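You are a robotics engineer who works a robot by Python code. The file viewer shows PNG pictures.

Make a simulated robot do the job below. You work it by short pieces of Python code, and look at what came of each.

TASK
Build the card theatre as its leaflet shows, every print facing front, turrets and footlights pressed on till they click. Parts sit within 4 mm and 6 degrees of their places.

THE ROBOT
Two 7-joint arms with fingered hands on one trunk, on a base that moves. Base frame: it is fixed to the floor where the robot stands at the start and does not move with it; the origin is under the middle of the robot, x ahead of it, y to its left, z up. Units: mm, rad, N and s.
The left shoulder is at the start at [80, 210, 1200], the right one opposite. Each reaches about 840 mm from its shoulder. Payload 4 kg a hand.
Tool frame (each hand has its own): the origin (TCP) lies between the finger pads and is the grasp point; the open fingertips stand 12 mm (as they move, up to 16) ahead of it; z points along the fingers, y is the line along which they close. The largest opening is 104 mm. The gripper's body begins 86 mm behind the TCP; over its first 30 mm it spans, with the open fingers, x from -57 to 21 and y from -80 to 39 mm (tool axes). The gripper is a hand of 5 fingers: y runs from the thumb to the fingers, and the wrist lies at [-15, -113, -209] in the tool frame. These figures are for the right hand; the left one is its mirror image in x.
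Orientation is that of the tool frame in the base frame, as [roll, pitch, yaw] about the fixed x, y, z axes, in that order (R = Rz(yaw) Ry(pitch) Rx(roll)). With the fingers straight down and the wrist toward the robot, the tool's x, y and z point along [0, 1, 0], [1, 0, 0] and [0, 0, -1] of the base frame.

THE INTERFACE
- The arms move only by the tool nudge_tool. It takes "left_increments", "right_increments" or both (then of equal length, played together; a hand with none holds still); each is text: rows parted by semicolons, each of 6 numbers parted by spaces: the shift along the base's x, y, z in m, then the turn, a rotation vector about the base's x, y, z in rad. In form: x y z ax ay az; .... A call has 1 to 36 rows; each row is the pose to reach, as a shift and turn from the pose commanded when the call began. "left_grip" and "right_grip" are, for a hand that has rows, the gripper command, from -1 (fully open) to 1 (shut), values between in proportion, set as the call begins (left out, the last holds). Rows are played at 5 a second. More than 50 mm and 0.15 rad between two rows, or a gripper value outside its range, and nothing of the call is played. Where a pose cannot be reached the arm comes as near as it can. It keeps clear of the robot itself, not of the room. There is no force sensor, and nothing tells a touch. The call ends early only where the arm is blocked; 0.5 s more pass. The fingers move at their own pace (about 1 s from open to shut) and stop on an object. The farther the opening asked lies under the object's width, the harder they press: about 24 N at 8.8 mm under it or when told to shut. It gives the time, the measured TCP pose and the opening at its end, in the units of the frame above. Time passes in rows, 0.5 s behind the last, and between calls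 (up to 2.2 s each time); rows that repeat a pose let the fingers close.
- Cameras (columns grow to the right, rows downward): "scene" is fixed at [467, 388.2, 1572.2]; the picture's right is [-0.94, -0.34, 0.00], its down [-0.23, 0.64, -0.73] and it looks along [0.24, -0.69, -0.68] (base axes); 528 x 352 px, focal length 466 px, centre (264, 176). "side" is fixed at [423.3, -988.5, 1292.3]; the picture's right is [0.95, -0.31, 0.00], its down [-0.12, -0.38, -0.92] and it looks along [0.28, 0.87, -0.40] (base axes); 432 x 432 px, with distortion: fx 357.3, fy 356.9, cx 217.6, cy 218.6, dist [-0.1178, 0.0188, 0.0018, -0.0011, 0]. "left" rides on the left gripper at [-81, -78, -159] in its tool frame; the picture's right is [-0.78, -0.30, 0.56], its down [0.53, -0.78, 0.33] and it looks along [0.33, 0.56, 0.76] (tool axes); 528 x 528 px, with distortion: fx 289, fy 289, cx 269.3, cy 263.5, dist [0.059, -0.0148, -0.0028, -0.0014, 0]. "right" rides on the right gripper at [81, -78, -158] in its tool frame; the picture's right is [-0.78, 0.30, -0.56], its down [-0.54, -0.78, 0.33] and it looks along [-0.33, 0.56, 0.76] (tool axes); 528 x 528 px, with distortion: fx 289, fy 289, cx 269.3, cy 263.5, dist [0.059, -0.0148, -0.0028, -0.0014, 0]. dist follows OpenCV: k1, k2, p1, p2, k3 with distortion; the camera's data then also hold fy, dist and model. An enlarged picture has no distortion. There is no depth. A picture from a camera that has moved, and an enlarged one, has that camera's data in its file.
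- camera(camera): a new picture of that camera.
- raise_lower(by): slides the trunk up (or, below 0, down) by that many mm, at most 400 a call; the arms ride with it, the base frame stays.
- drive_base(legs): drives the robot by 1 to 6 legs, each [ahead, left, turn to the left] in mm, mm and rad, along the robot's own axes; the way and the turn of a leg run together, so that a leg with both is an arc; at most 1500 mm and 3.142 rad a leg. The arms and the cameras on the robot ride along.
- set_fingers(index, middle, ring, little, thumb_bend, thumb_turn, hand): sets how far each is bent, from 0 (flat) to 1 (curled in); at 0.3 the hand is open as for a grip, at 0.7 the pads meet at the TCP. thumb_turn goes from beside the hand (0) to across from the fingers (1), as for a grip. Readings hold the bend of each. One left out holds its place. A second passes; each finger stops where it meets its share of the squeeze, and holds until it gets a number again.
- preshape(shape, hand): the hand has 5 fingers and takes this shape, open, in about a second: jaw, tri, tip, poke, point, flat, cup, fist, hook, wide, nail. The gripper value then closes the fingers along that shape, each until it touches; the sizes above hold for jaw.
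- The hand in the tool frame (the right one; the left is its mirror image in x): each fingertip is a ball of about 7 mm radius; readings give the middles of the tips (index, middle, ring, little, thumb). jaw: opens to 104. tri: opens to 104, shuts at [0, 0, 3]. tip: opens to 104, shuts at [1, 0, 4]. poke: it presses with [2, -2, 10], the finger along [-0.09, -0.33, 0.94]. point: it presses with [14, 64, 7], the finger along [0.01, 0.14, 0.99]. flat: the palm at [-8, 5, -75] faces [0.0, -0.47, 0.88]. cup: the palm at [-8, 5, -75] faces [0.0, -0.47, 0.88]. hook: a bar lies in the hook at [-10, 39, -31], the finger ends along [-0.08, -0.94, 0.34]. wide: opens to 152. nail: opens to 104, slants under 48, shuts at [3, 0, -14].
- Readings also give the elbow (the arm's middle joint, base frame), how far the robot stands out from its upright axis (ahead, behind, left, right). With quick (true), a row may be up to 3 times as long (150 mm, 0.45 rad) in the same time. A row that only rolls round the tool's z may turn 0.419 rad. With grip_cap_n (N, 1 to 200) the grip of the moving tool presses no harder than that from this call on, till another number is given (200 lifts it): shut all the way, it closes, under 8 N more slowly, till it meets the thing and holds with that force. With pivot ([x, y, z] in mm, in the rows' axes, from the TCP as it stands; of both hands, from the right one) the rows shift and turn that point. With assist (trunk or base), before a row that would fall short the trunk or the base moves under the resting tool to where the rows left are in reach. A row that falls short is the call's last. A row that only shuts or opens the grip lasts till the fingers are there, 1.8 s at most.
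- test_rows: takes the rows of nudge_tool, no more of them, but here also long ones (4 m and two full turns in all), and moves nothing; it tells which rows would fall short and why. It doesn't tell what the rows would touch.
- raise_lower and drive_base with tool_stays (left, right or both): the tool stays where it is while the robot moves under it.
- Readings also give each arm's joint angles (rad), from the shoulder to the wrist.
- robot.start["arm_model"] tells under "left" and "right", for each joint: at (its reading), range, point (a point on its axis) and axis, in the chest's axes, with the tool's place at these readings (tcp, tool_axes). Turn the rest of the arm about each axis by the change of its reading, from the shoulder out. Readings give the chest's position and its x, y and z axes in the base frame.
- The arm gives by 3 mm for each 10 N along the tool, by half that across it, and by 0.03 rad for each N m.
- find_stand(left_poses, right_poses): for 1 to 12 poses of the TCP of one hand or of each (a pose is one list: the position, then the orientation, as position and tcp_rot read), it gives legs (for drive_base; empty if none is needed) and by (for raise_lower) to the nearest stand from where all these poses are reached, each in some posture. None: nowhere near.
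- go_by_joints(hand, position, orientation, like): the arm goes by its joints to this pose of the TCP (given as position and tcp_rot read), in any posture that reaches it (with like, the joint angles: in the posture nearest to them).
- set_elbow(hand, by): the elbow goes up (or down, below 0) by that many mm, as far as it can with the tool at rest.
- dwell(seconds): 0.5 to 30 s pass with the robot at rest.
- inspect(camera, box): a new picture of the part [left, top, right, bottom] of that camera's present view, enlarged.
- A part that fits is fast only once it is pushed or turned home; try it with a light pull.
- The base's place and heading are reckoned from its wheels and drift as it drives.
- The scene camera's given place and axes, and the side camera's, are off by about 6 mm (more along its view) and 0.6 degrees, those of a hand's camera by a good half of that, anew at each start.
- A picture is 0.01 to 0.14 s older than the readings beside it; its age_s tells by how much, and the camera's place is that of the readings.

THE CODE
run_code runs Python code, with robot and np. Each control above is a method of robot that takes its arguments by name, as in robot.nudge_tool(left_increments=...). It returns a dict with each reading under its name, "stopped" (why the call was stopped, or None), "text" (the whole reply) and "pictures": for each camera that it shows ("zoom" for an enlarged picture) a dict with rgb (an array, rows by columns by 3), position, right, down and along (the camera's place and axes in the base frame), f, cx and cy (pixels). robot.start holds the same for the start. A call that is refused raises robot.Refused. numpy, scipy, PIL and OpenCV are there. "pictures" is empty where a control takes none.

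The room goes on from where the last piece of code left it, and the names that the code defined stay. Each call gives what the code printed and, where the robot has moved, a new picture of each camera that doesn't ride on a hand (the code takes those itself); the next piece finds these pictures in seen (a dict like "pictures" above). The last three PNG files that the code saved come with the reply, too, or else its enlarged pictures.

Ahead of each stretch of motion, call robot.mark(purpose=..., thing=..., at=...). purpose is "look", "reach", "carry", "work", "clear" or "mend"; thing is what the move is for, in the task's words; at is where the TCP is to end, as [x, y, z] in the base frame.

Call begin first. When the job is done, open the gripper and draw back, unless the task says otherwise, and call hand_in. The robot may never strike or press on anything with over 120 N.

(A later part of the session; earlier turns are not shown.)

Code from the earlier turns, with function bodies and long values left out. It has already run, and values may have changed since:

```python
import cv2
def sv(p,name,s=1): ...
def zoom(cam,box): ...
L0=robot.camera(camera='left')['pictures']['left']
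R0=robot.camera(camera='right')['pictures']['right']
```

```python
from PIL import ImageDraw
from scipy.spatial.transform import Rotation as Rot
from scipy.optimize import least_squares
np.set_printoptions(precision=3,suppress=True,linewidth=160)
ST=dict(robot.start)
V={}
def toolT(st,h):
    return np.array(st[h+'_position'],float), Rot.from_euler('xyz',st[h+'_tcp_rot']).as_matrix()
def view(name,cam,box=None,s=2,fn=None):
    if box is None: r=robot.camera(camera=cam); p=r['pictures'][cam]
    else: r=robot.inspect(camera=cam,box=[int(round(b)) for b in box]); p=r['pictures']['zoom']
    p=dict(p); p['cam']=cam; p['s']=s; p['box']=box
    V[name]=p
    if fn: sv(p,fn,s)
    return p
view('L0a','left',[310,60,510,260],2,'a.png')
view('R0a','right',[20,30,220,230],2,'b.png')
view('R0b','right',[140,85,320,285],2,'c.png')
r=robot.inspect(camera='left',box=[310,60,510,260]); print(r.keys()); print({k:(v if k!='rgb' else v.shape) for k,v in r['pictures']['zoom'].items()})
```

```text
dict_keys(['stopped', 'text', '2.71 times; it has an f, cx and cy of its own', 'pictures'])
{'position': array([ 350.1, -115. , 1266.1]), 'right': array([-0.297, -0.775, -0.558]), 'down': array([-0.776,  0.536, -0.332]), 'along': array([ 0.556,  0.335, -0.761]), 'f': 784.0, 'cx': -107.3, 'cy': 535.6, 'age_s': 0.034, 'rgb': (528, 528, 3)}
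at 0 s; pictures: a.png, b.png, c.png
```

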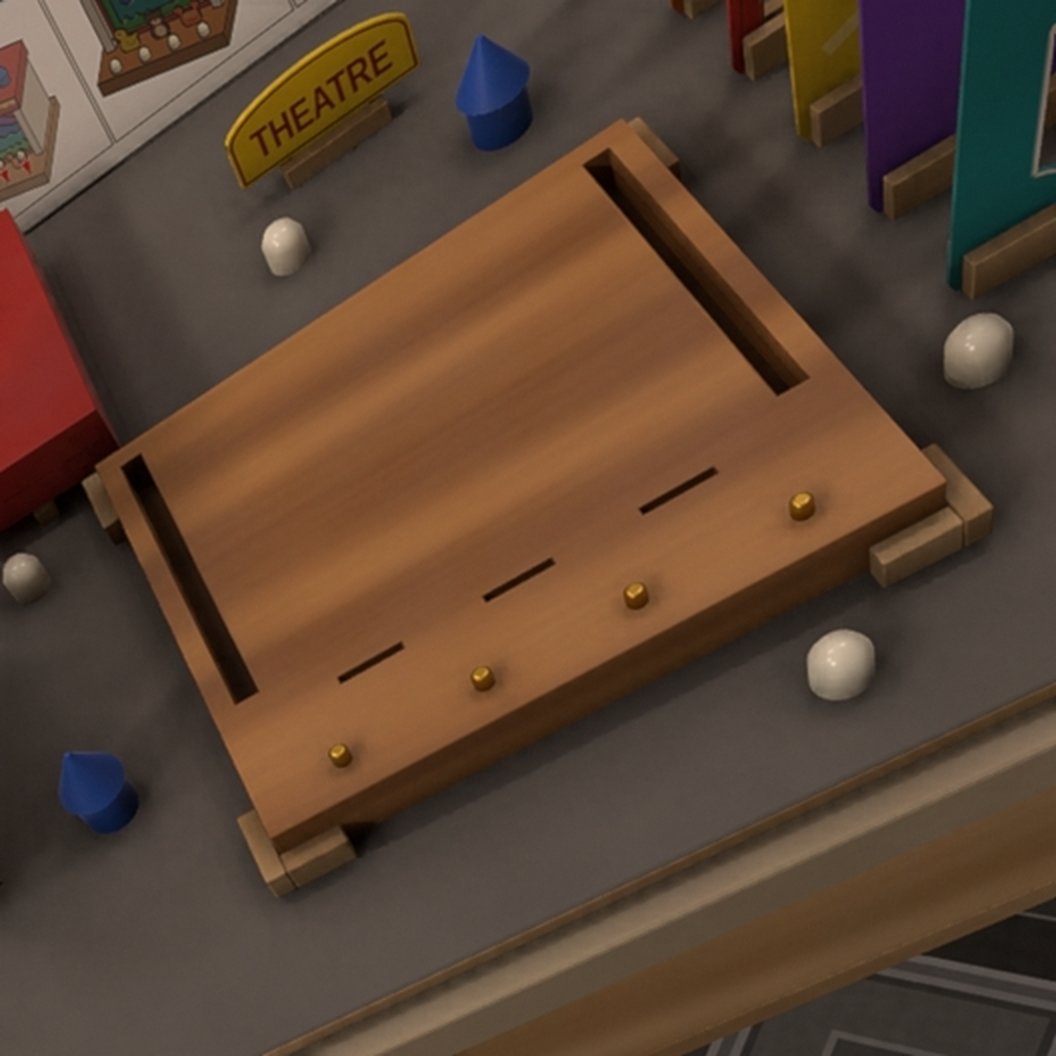

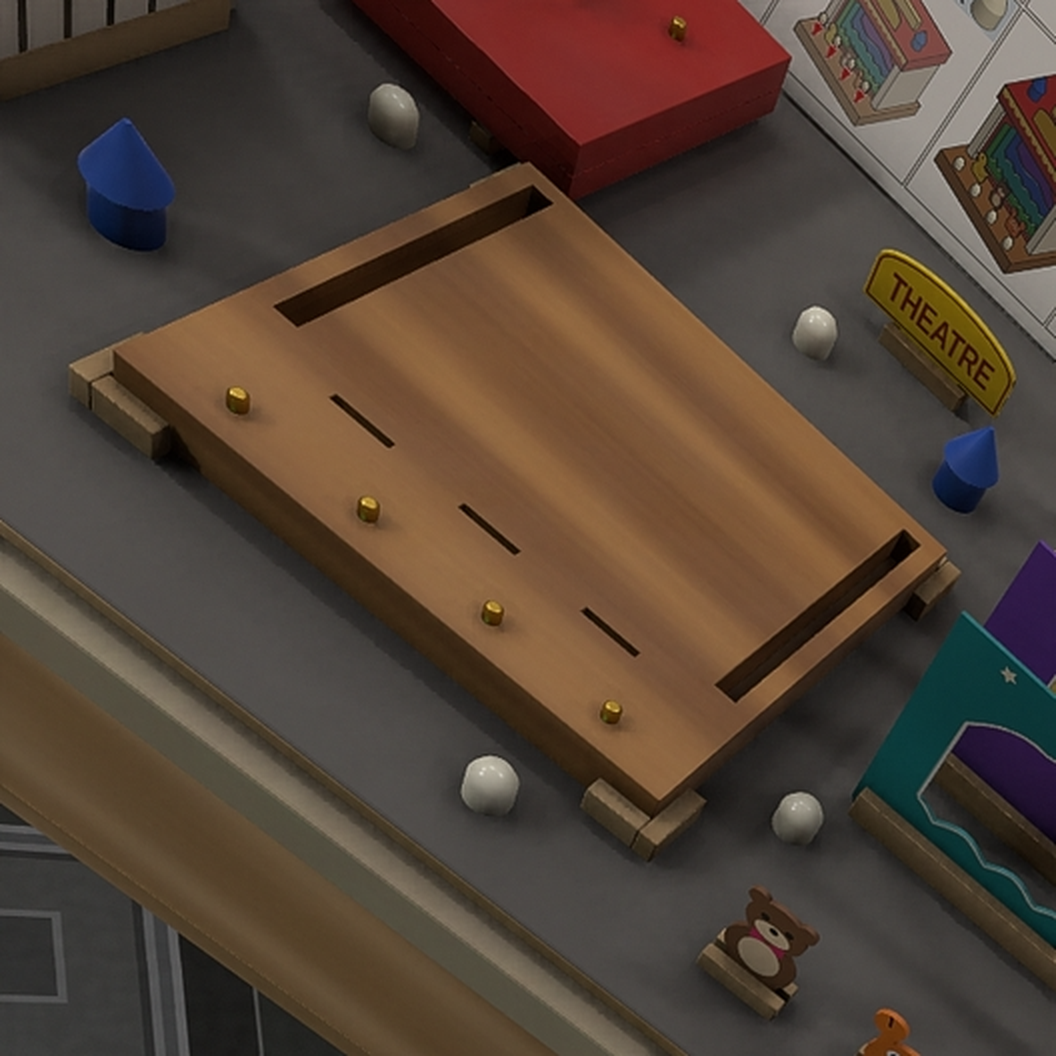

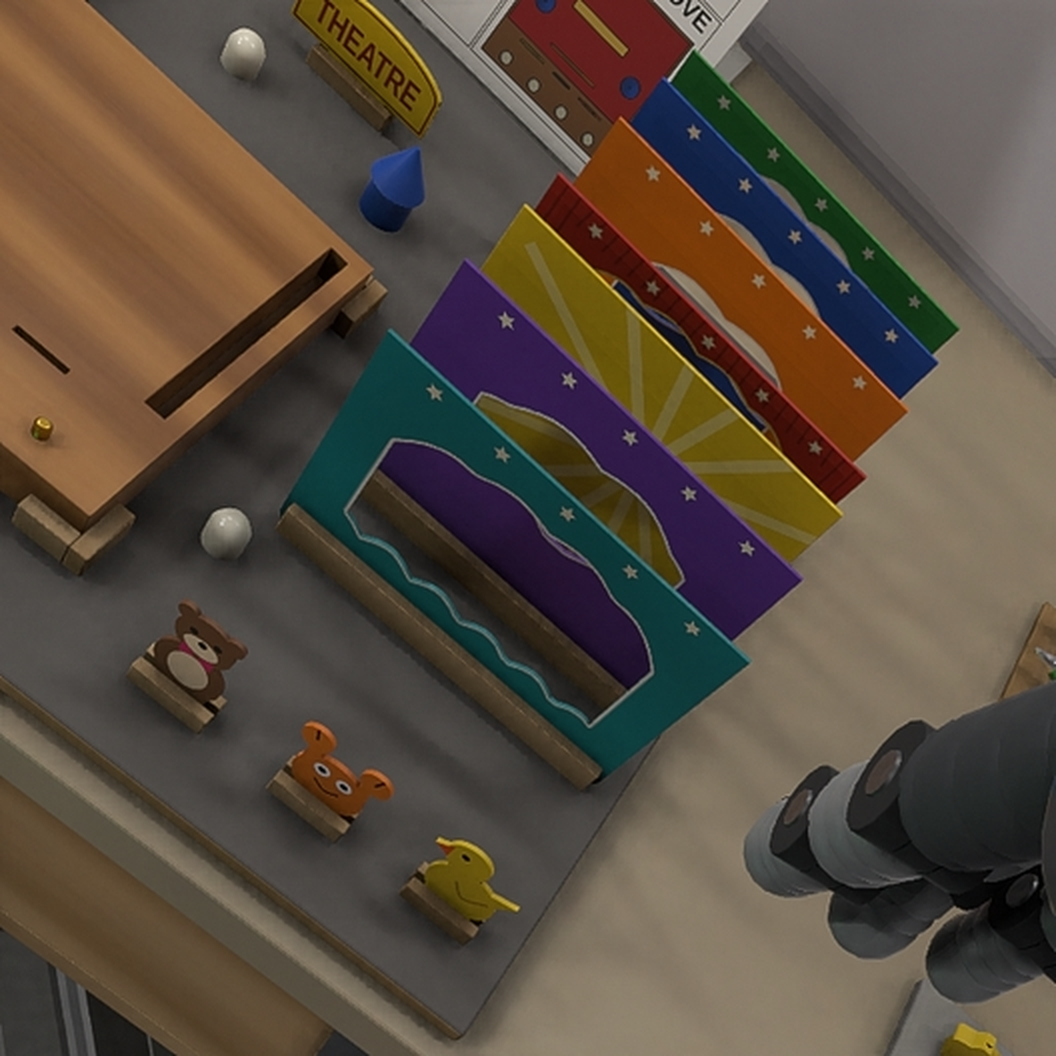

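```python
view('S0a','scene',[60,195,260,345],2.4)
view('S0b','scene',[160,165,350,295],2.4)
view('S0c','scene',[170,85,350,215],2.4)
view('D0a','side',[170,165,310,305],2.6)
view('D0b','side',[180,225,300,345],2.6)
view('D0c','side',[265,220,385,340],2.6)
view('L0b','left',[205,90,365,250],2,'a.png')
view('R0c','right',[0,0,110,110],2,'b.png')
view('R0d','right',[70,0,180,110],2,'c.png')
```

```text
at 0 s; pictures: a.png, b.png, c.png
```

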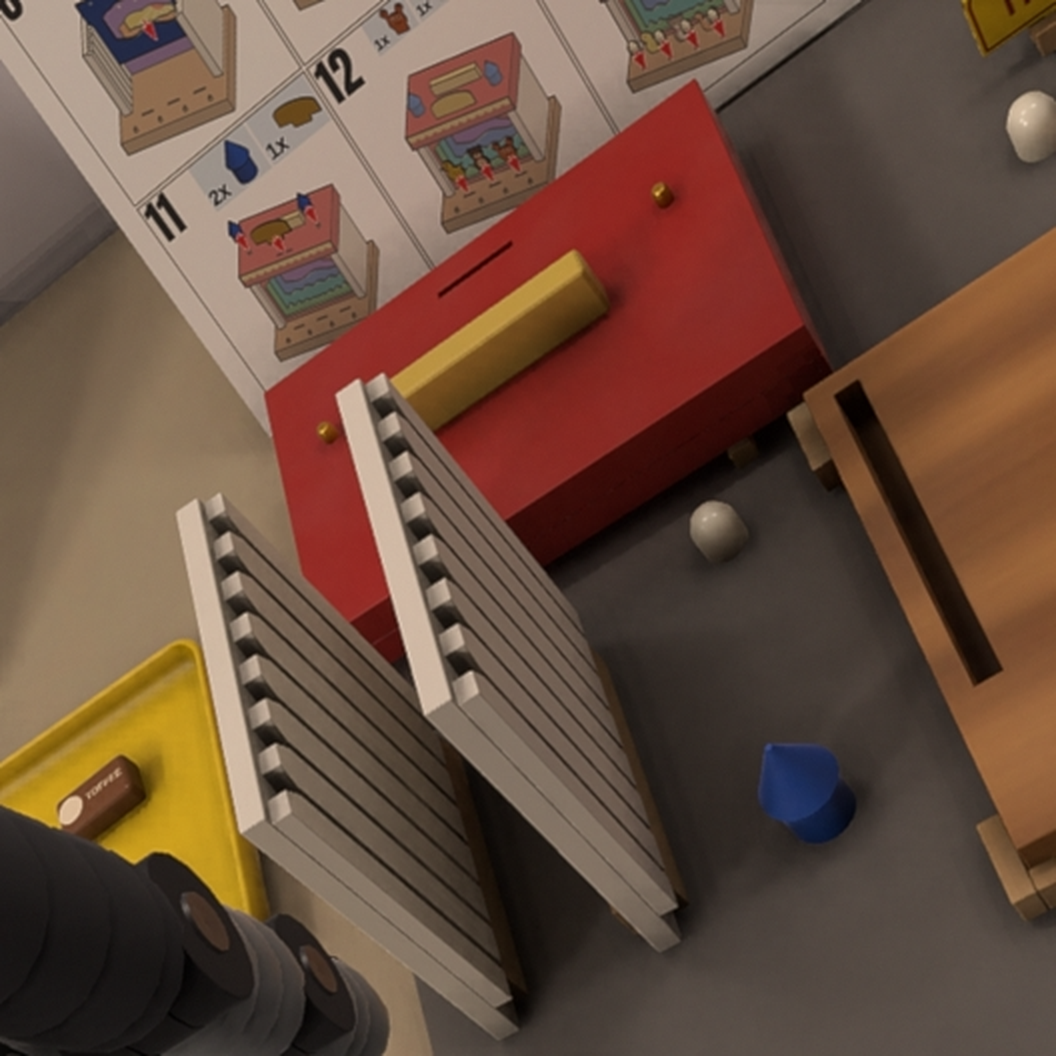

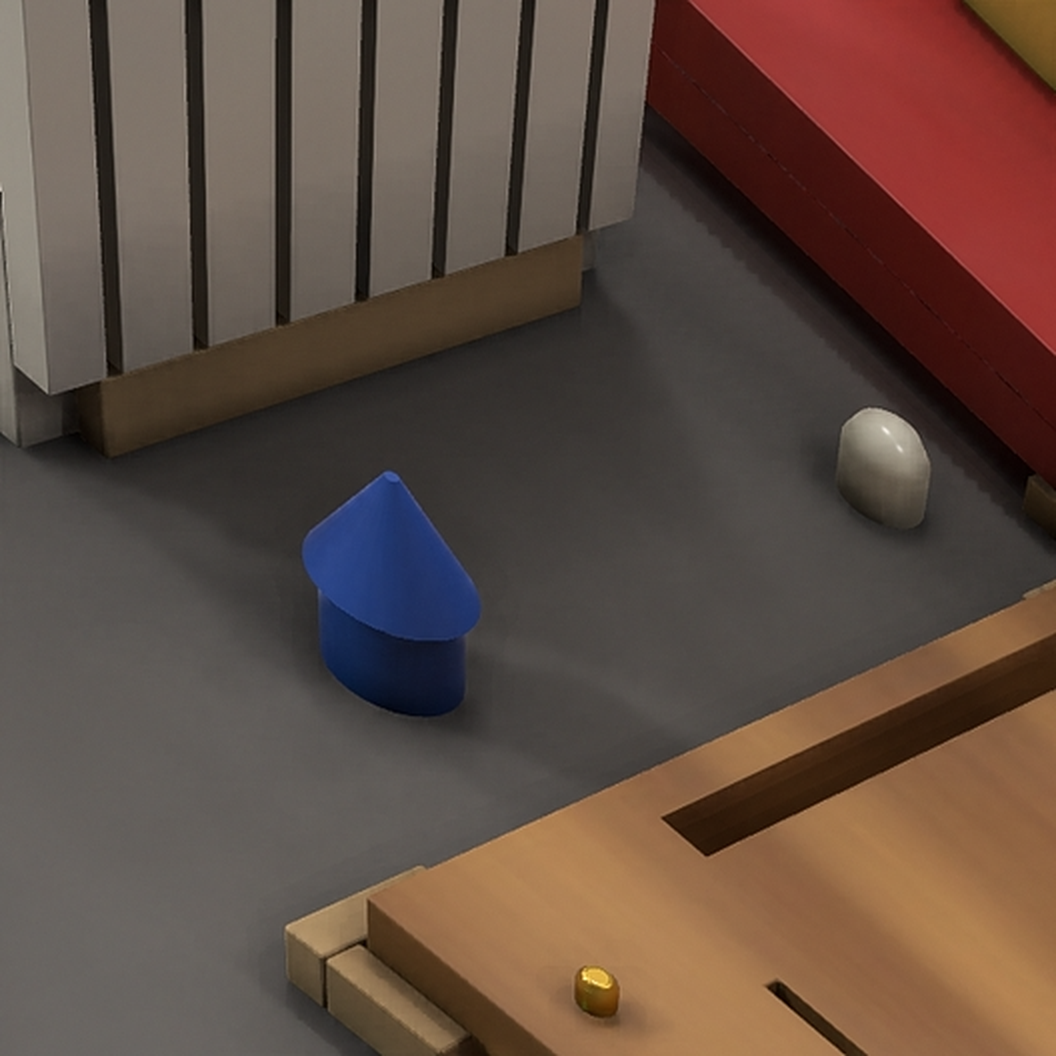

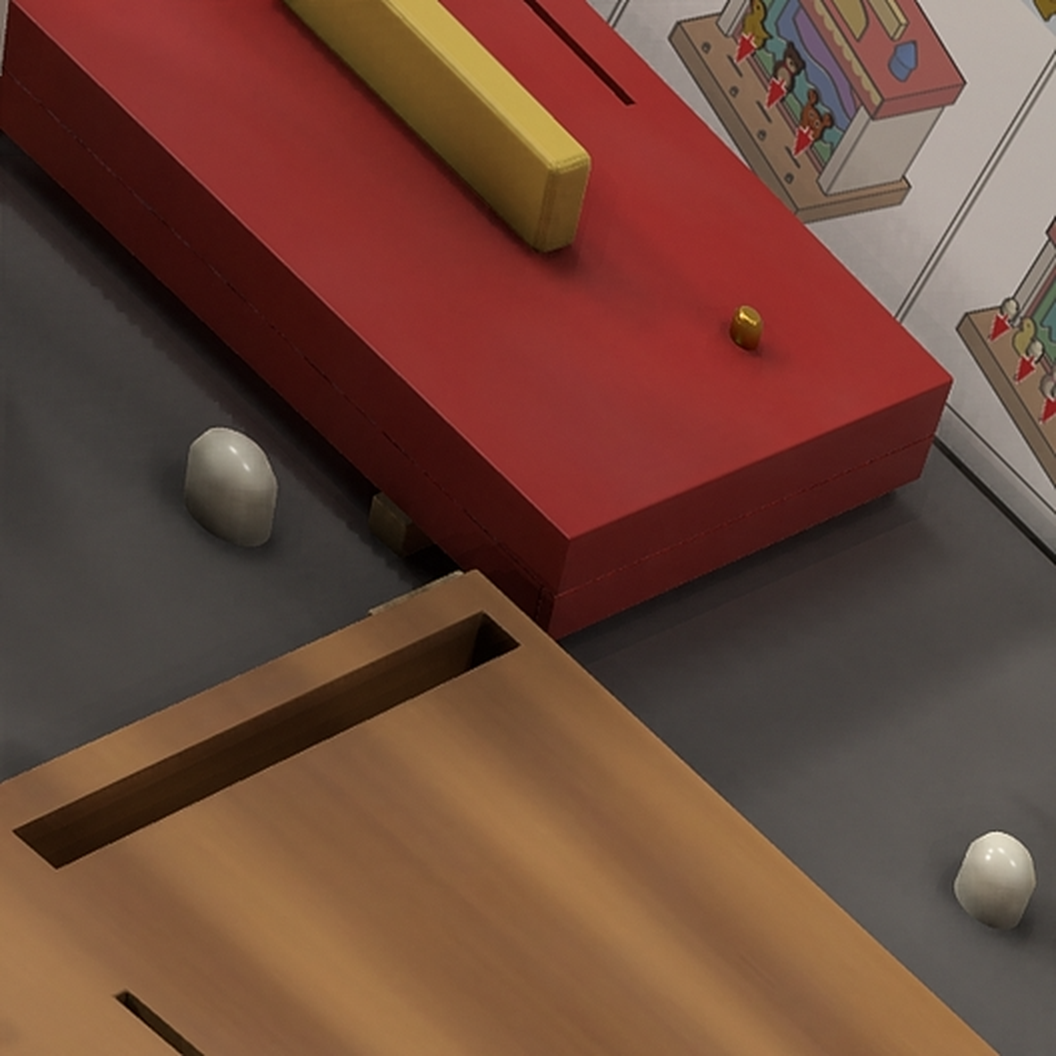

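```python
OBS=[]
def ob(v,**kw):
    for k,uv in kw.items(): OBS.append((v,k,np.array(uv,float)))
ob('L0a',A=(273,838),B=(946,484),C=(622,119),D=(96,467),LSfo=(236,703),LSfi=(258,691),LSbi=(141,454),LSbo=(121,466),RSfi=(778,395),RSfo=(808,378),RSbo=(610,148),RSbi=(583,163),
   T1tip=(69,754),T2tip=(482,36))
ob('R0a',A=(113,346),B=(659,803),C=(947,553),D=(526,163),LSfo=(273,306),LSfi=(297,326),LSbi=(552,203),LSbo=(533,184),RSfi=(715,685),RSfo=(737,702),RSbo=(920,545),RSbi=(904,529),
   T1tip=(125,120),T2tip=(991,429),Rnr=(580,145),Rfr=(791,58),tealL=(964,611))
ob('S0b',A=(697,695),B=(941,277),C=(472,119),D=(187,492),LSfo=(556,615),LSfi=(567,597),LSbi=(232,464),LSbo=(219,481),RSfi=(782,259),RSfo=(792,245),RSbo=(481,139),RSbi=(471,152),
   T1tip=(455,710),T2tip=(316,75),Rnr=(165,432))
ob('D0a',A=(185,582),B=(261,867),D=(673,541),LSfo=(331,579),LSfi=(332,589),LSbi=(659,560),LSbo=(654,551),RSfi=(424,821),RSfo=(427,834),T1tip=(317,478),
   Rnr=(709,519),Rfr=(1041,495),Rfl=(884,318),Rnl=(593,337),W1no=(248,189),W1fo=(560,171),W2no=(227,143),W2fo=(526,126))
ob('S0a',Rnr=(764,208),Rfr=(485,89),Rfl=(139,444),Rnl=(441,596),W1no=(955,409),W1fo=(618,270),W2no=(853,561),W2fo=(504,409),W1ni=(966,394),W2ni=(865,544),W2fi=(518,391),W1fi=(631,254))
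ob('L0b',Rnr=(805,325),Rfr=(696,80),Rfl=(264,394),W1no=(425,716),W1ni=(454,702),W1fo=(335,394),W1fi=(359,379),W2no=(240,834),W2ni=(268,819),W2fo=(176,514),W2fi=(199,499),
   D=(804,393),LSfo=(975,686),LSfi=(1002,670),LSbi=(859,380),LSbo=(834,394),T1tip=(770,747))
ob('R0c',A=(367,899),LSfo=(661,818),LSfi=(706,856),T1tip=(390,477))
ob('R0d',Rnr=(569,538),Rfr=(952,379),D=(475,570),LSbo=(484,611),LSbi=(521,645),LSfo=(12,831),LSfi=(56,869))
# card top corners (L: +y end, R: -y end), middle of the edge thickness
ob('R0b',tealL=(391,331),tealR=(749,660),purpleL=(467,260),purpleR=(802,578),yellowL=(527,205),yellowR=(843,515),redL=(560,175),redR=(865,477),orangeL=(621,117),orangeR=(907,409),blueL=(667,78),blueR=(938,362),greenL=(694,49),greenR=(959,328))
ob('S0c',tealL=(790,469),tealR=(963,223),purpleL=(658,428),purpleR=(839,188),yellowL=(545,396),yellowR=(735,159),redL=(475,374),redR=(671,143),orangeL=(349,334),orangeR=(552,108),blueL=(251,303),blueR=(461,85),greenL=(178,281),greenR=(391,66))
ob('D0b',tealL=(496,172),tealR=(674,539),purpleL=(696,153),purpleR=(914,511),yellowL=(864,137),redL=(969,128))
ob('D0c',yellowL=(77,186),yellowR=(322,523),redL=(177,177),redR=(442,513),orangeL=(366,159),orangeR=(668,486),blueL=(512,147),blueR=(839,466),greenL=(622,138),greenR=(968,454),purpleR=(126,545))
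CAMS=['scene','side','left','right']
CORR={c:np.zeros(6) for c in CAMS}
def campose(p,corr=None):
    c=CORR[p['cam']] if corr is None else corr[p['cam']]
    R=np.stack([p['right'],p['down'],p['along']],1)
    U,_,Wt=np.linalg.svd(R); R=U@Wt
    return p['position']+R@c[:3], R@Rot.from_rotvec(c[3:]).as_matrix()
def proj(p,X,corr=None):
    if isinstance(p,str): p=V[p]
    o,R=campose(p,corr); x=(np.asarray(X,float)-o)@R
    a=x[...,0]/x[...,2]; b=x[...,1]/x[...,2]
    if 'dist' in p:
        k1,k2,p1,p2,k3=p['dist']; r2=a*a+b*b; g=1+k1*r2+k2*r2**2+k3*r2**3
        a,b=a*g+2*p1*a*b+p2*(r2+2*a*a), b*g+p1*(r2+2*b*b)+2*p2*a*b
    return np.stack([p['f']*a+p['cx'],p.get('fy',p['f'])*b+p['cy']],-1)*p['s']
def ray(p,uv,corr=None):
    if isinstance(p,str): p=V[p]
    o,R=campose(p,corr); u,v=np.array(uv,float)/p['s']
    a=(u-p['cx'])/p['f']; b=(v-p['cy'])/p.get('fy',p['f'])
    if 'dist' in p:
        a,b=cv2.undistortPoints(np.array([[[a,b]]]),np.eye(3),np.array(p['dist']))[0,0]
    d=R@np.array([a,b,1.]); return o,d/np.linalg.norm(d)
def onz(p,uv,z):
    o,d=ray(p,uv); return o+d*(z-o[2])/d[2]
def onplane(p,uv,P,n):
    o,d=ray(p,uv); return o+d*np.dot(np.array(P)-o,n)/np.dot(d,n)
def tri(lst):
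    A=np.zeros((3,3)); b=np.zeros(3); rs=[]
    for v,uv in lst:
        o,d=ray(v,uv); M=np.eye(3)-np.outer(d,d); A+=M; b+=M@o; rs.append((o,M))
    X=np.linalg.solve(A,b); return X,[round(float(np.linalg.norm(M@(X-o))),2) for o,M in rs]
def BA(level=[],verbose=True):
    names=sorted({k for _,k,_ in OBS}); names=[n for n in names if len({(V[v]['cam'],tuple(V[v]['position'])) for v,k,_ in OBS if k==n})>1]
    P0=np.array([tri([(v,uv) for v,k,uv in OBS if k==n])[0] for n in names]); ix={n:i for i,n in enumerate(names)}
    sig={'scene':[4,4,7,.007,.007,.007],'side':[4,4,7,.007,.007,.007],'left':[2.2,2.2,3.5,.004,.004,.004],'right':[2.2,2.2,3.5,.004,.004,.004]}
    byv={}
    for v,k,uv in OBS:
        if k in ix: byv.setdefault(v,[]).append((ix[k],uv))
    def res(x,det=False):
        corr={c:x[6*i:6*i+6] for i,c in enumerate(CAMS)}; P=x[24:].reshape(-1,3); r=[]
        for v,l in byv.items():
            e=proj(v,P[[i for i,_ in l]],corr)-np.array([uv for _,uv in l]); r.append(e.ravel()/1.5)
            if det:
                print(v,'rms',np.sqrt((e**2).mean()).round(2),[(names[i],ee.round(1)) for (i,_),ee in zip(l,e) if np.abs(ee).max()>3])
        for c in CAMS: r.append(corr[c]/sig[c])
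        for g in level:
            z=P[[ix[n] for n in g if n in ix],2]; r.append((z-z.mean())/0.15)
        return np.concatenate(r)
    x0=np.concatenate([CORR[c] for c in CAMS]+[P0.ravel()])
    s=least_squares(res,x0,x_scale='jac')
    if verbose: res(s.x,True)
    for i,c in enumerate(CAMS): CORR[c]=s.x[6*i:6*i+6].copy()
    return dict(zip(names,s.x[24:].reshape(-1,3)))
cols=['teal','purple','yellow','red','orange','blue','green']
LEVEL=[['A','B','C','D','LSfo','LSfi','LSbi','LSbo','RSfo','RSfi','RSbi','RSbo'],['Rnr','Rfr','Rfl','Rnl'],[c+e for c in cols for e in 'LR'],['W1no','W1ni','W1fo','W1fi','W2no','W2ni','W2fo','W2fi'],['T1tip','T2tip']]
PT=BA(LEVEL)
for c in CAMS: print(c,CORR[c][:3],np.degrees(CORR[c][3:]))
for k,v in PT.items(): print(k,v.round(1))
```

```text
L0a rms 0.81 []
R0a rms 1.12 [('A', array([0.1, 3.5]))]
S0b rms 0.84 []
D0a rms 1.16 [('D', array([-4.2, -0.2]))]
S0a rms 1.07 []
L0b rms 1.01 []
R0c rms 0.57 []
R0d rms 0.71 []
R0b rms 0.93 []
S0c rms 0.69 []
D0b rms 0.77 []
D0c rms 0.7 []
scene [ 3.528  0.072 -9.407] [0.204 0.531 0.491]
side [1.145 1.296 5.904] [-0.164 -0.323 -0.138]
left [ 1.197 -1.644  4.557] [-0.169  0.365 -0.243]
right [-0.03   0.039 -4.976] [0.029 0.345 0.104]
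A [ 631.9 -110.2  834.1]
B [ 608.4 -297.2  834. ]
C [ 786.6 -318.7  834. ]
D [ 809.1 -131.5  834. ]
LSbi [ 799.8 -146.3  834.1]
LSbo [ 800.9 -138.2  834.1]
LSfi [ 681.  -131.9  834. ]
LSfo [ 681.9 -123.8  834.1]
RSbi [ 781.1 -302.3  834.1]
RSbo [ 779.8 -310.1  834. ]
RSfi [ 662.1 -287.8  834.1]
RSfo [ 661.  -295.7  834.1]
Rfl [971.8  19.1 845.8]
Rfr [ 945.2 -160.4  845.8]
Rnl [845.4  37.  845.7]
Rnr [ 819.8 -142.3  845.8]
T1tip [692.5 -72.  850. ]
T2tip [ 840.6 -305.8  850. ]
W1fi [801.2 -38.9 945.2]
W1fo [802.1 -31.6 945.3]
W1ni [682.4 -24.4 945.1]
W1no [683.5 -17.2 945.3]
W2fi [808.   17.7 945.2]
W2fo [808.9  25.1 945.2]
W2ni [689.5  31.9 945.1]
W2no [690.3  39.4 945.3]
blueL [ 873.5 -367.3  926.9]
blueR [ 854.6 -519.7  926.8]
greenL [ 903.6 -370.6  926.8]
greenR [ 884.7 -523.5  926.8]
orangeL [ 834.1 -362.   926.9]
orangeR [ 815.5 -515.2  926.8]
purpleL [ 715.6 -348.1  926.8]
purpleR [ 696.8 -500.7  926.8]
redL [ 784.  -356.   926.8]
redR [ 765.  -509.2  926.7]
tealL [ 667.1 -342.2  926.8]
tealR [ 648.1 -494.9  926.7]
yellowL [ 757.7 -352.8  926.8]
yellowR [ 738.9 -505.9  926.9]
at 0 s; pictures: none, as the robot has not moved
```

```python
d=(PT['D']-PT['A']+PT['C']-PT['B']); a1=np.arctan2(d[1],d[0]); d=(PT['A']-PT['B']+PT['D']-PT['C']); a2=np.arctan2(d[1],d[0])-np.pi/2
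print(np.degrees([a1,a2]))
YAW=(a1+a2)/2
O=(PT['A']+PT['B']+PT['C']+PT['D'])/4
RT=Rot.from_euler('z',YAW).as_matrix()
def toT(X): return (np.asarray(X,float)-O)@RT
def toW(x): return np.asarray(x,float)@RT.T+O
print(O,np.degrees(YAW))
for k,v in PT.items(): print(k,toT(v).round(1))
view('L0c','left',[250,180,338,268],2,'a.png')
view('D0d','side',[195,175,267,247],2.6,'b.png')
view('S0d','scene',[160,285,248,343],2.4,'c.png')
```

```text
[-6.879 -7.005]
[ 708.999 -214.41   834.014] -6.942085014545429
A [-89.1  94.1   0.1]
B [-89.8 -94.3   0. ]
C [ 89.6 -94.2  -0. ]
D [89.3 94.4 -0. ]
LSbi [81.9 78.6  0.1]
LSbo [82.  86.8  0.1]
LSfi [-37.8  78.5   0. ]
LSfo [-37.8  86.7   0.1]
RSbi [ 82.2 -78.5   0. ]
RSbo [ 81.8 -86.4  -0. ]
RSfi [-37.7 -78.5   0.1]
RSfo [-37.8 -86.5   0.1]
Rfl [232.6 263.6  11.8]
Rfr [227.9  82.2  11.8]
Rnl [105.1 266.1  11.7]
Rnr [101.3  85.   11.8]
T1tip [-33.6 139.3  16. ]
T2tip [141.6 -74.8  16. ]
W1fi [ 70.3 185.4 111.2]
W1fo [ 70.4 192.8 111.3]
W1ni [-49.4 185.4 111.1]
W1no [-49.2 192.7 111.3]
W2fi [ 70.2 242.3 111.2]
W2fo [ 70.2 249.8 111.2]
W2ni [-49.1 242.2 111.1]
W2no [-49.2 249.7 111.3]
blueL [ 181.8 -131.9   92.9]
blueR [ 181.4 -285.5   92.8]
greenL [ 212.1 -131.5   92.8]
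greenR [ 211.7 -285.6   92.7]
orangeL [ 142.  -131.4   92.9]
orangeR [ 142.1 -285.7   92.8]
purpleL [  22.7 -132.    92.8]
purpleR [  22.5 -285.7   92.8]
redL [  91.5 -131.5   92.8]
redR [  91.3 -285.8   92.7]
tealL [ -26.2 -131.9   92.8]
tealR [ -26.6 -285.8   92.7]
yellowL [  65.  -131.5   92.8]
yellowR [  64.9 -285.8   92.9]
at 0 s; pictures: a.png, b.png, c.png
```

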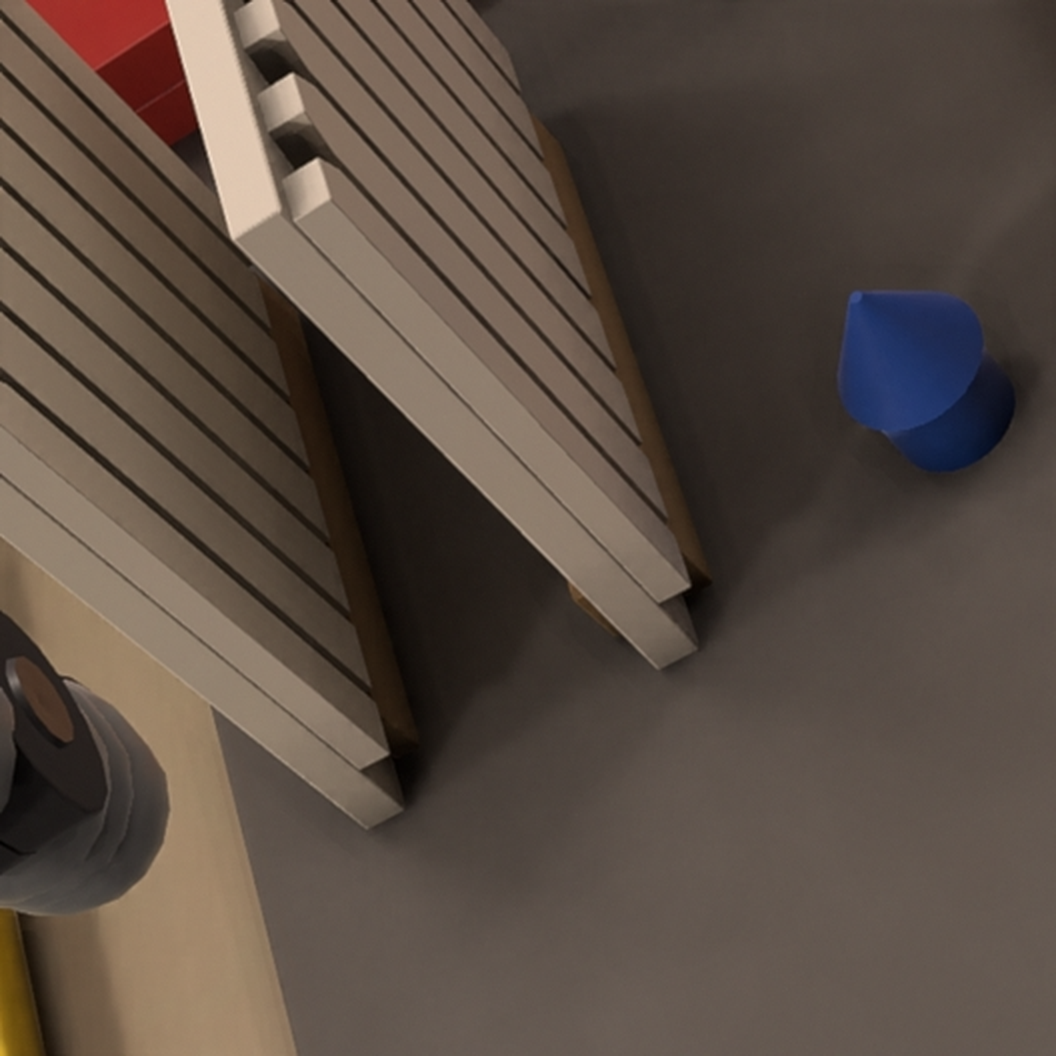

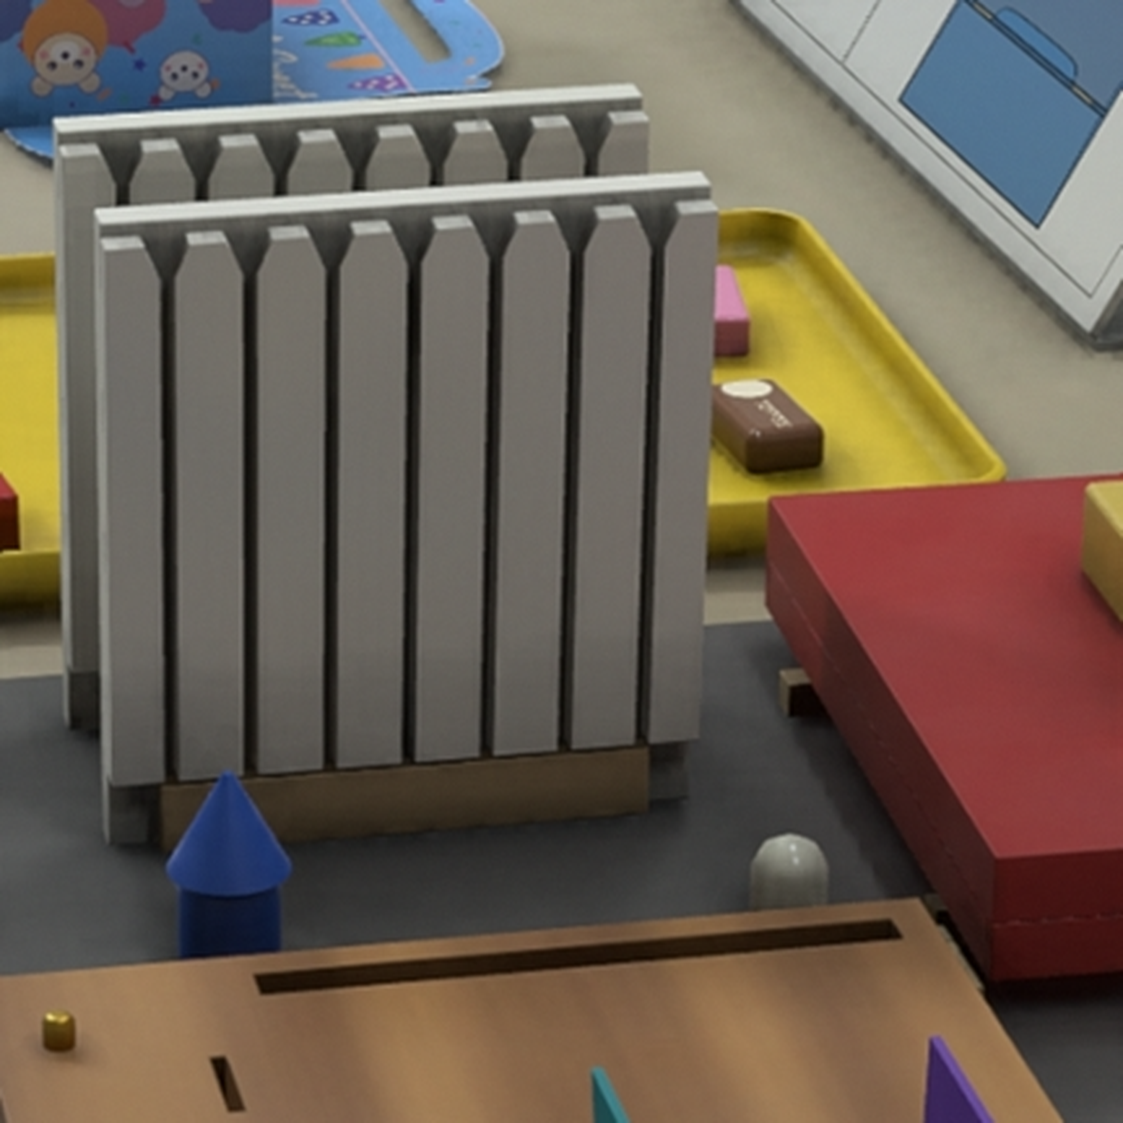

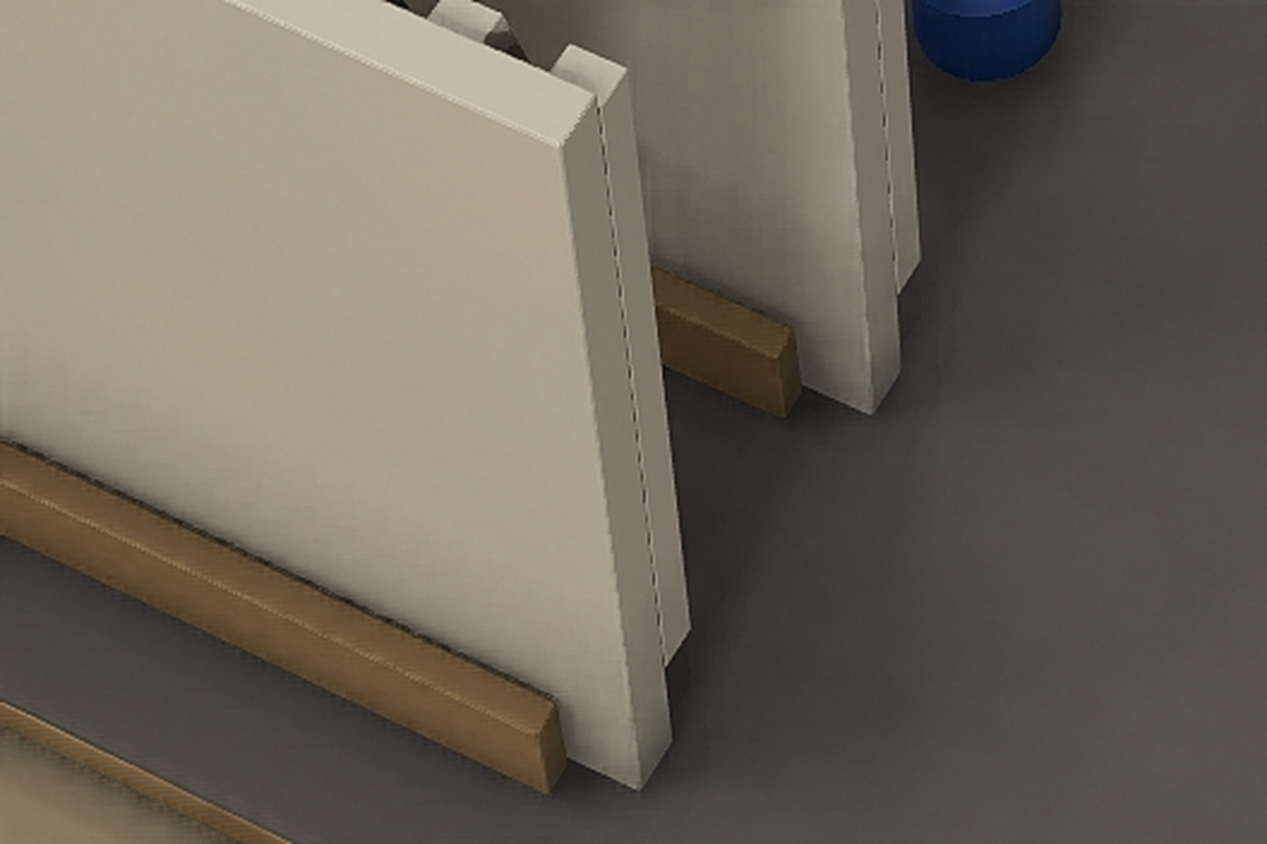

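```python
def T3(lst):
    X,e=tri(lst); return toT(X).round(1),e
print('W1 bot no',T3([('L0c',(659,670)),('S0d',(872,415))]))
print('W1 bot ni',T3([('L0c',(698,649)),('S0d',(900,372)),('R0c',(21,447)),('D0d',(110,843))]))
print('W1 rib bot',T3([('L0c',(691,585)),('S0d',(920,259)),('R0c',(50,395)),('D0d',(113,786))]))
print('W2 bot no',T3([('L0c',(366,830)),('S0d',(639,791))]))
print('W2 bot ni',T3([('L0c',(404,808)),('S0d',(672,742))]))
print('W2 rib bot',T3([('L0c',(389,754)),('S0d',(691,629))]))
print('W1 bot fi',T3([('R0c',(594,268)),('D0d',(687,797))]))
print('W1 rib bot far',T3([('R0c',(633,218)),('D0d',(699,739))]))
print('W1 rib top',T3([('L0c',(331,200)),('D0d',(103,251))]))
print('W1 rib top2',T3([('L0c',(319,156)),('D0d',(144,249))]))
def onT(v,uv,axis,val):
    P=np.zeros(3); P[axis]=val; return toT(onplane(v,uv,toW(P),RT[:,axis])).round(1)
for uv in [(103,251),(144,249),(162,280),(174,279),(188,245),(226,243),(244,274),(256,272),(327,268),(339,267),(407,263),(420,262),(488,258),(501,257),(569,253),(582,252),(649,249),(662,248),(679,214),(717,212)]: print(uv,onT('D0d',uv,1,179.4))
view('R0e','right',[145,185,245,285],2,'a.png')
view('L0d','left',[335,40,425,130],2,'b.png')
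view('S0e','scene',[290,150,378,208],2.4,'c.png')
```

```text
W1 bot no (array([-49.6, 198.4, -20.9]), [0.05, 0.05])
W1 bot ni (array([-49.1, 191. , -21.5]), [0.31, 0.35, 0.49, 0.21])
W1 rib bot (array([-49.2, 184. ,  -5.5]), [0.24, 0.21, 0.17, 0.06])
W2 bot no (array([-49.6, 255.4, -20.4]), [0.13, 0.13])
W2 bot ni (array([-49.5, 247.9, -20.8]), [0.16, 0.16])
W2 rib bot (array([-49.7, 241. ,  -4.8]), [0.04, 0.04])
W1 bot fi (array([ 69.2, 190.2, -21.2]), [0.0, 0.0])
W1 rib bot far (array([ 69.6, 183.5,  -5.3]), [0.02, 0.02])
W1 rib top (array([-49.4, 179.4, 107.9]), [0.44, 0.44])
W1 rib top2 (array([-41.6, 179.2, 107.9]), [0.52, 0.52])
(103, 251) [-49.7 179.4 107.5]
(144, 249) [-41.9 179.4 107.4]
(162, 280) [-38.6 179.4 101. ]
(174, 279) [-36.3 179.4 101. ]
(188, 245) [-33.5 179.4 107.6]
(226, 243) [-26.3 179.4 107.6]
(244, 274) [-22.9 179.4 101.1]
(256, 272) [-20.6 179.4 101.4]
(327, 268) [ -6.9 179.4 101.3]
(339, 267) [ -4.6 179.4 101.3]
(407, 263) [  8.6 179.4 101.2]
(420, 262) [ 11.1 179.4 101.3]
(488, 258) [ 24.4 179.4 101.2]
(501, 257) [ 26.9 179.4 101.2]
(569, 253) [ 40.2 179.4 101.2]
(582, 252) [ 42.8 179.4 101.2]
(649, 249) [ 55.9 179.4 100.9]
(662, 248) [ 58.5 179.4 101. ]
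(679, 214) [ 61.7 179.4 107.7]
(717, 212) [ 69.2 179.4 107.6]
at 0 s; pictures: a.png, b.png, c.png
```

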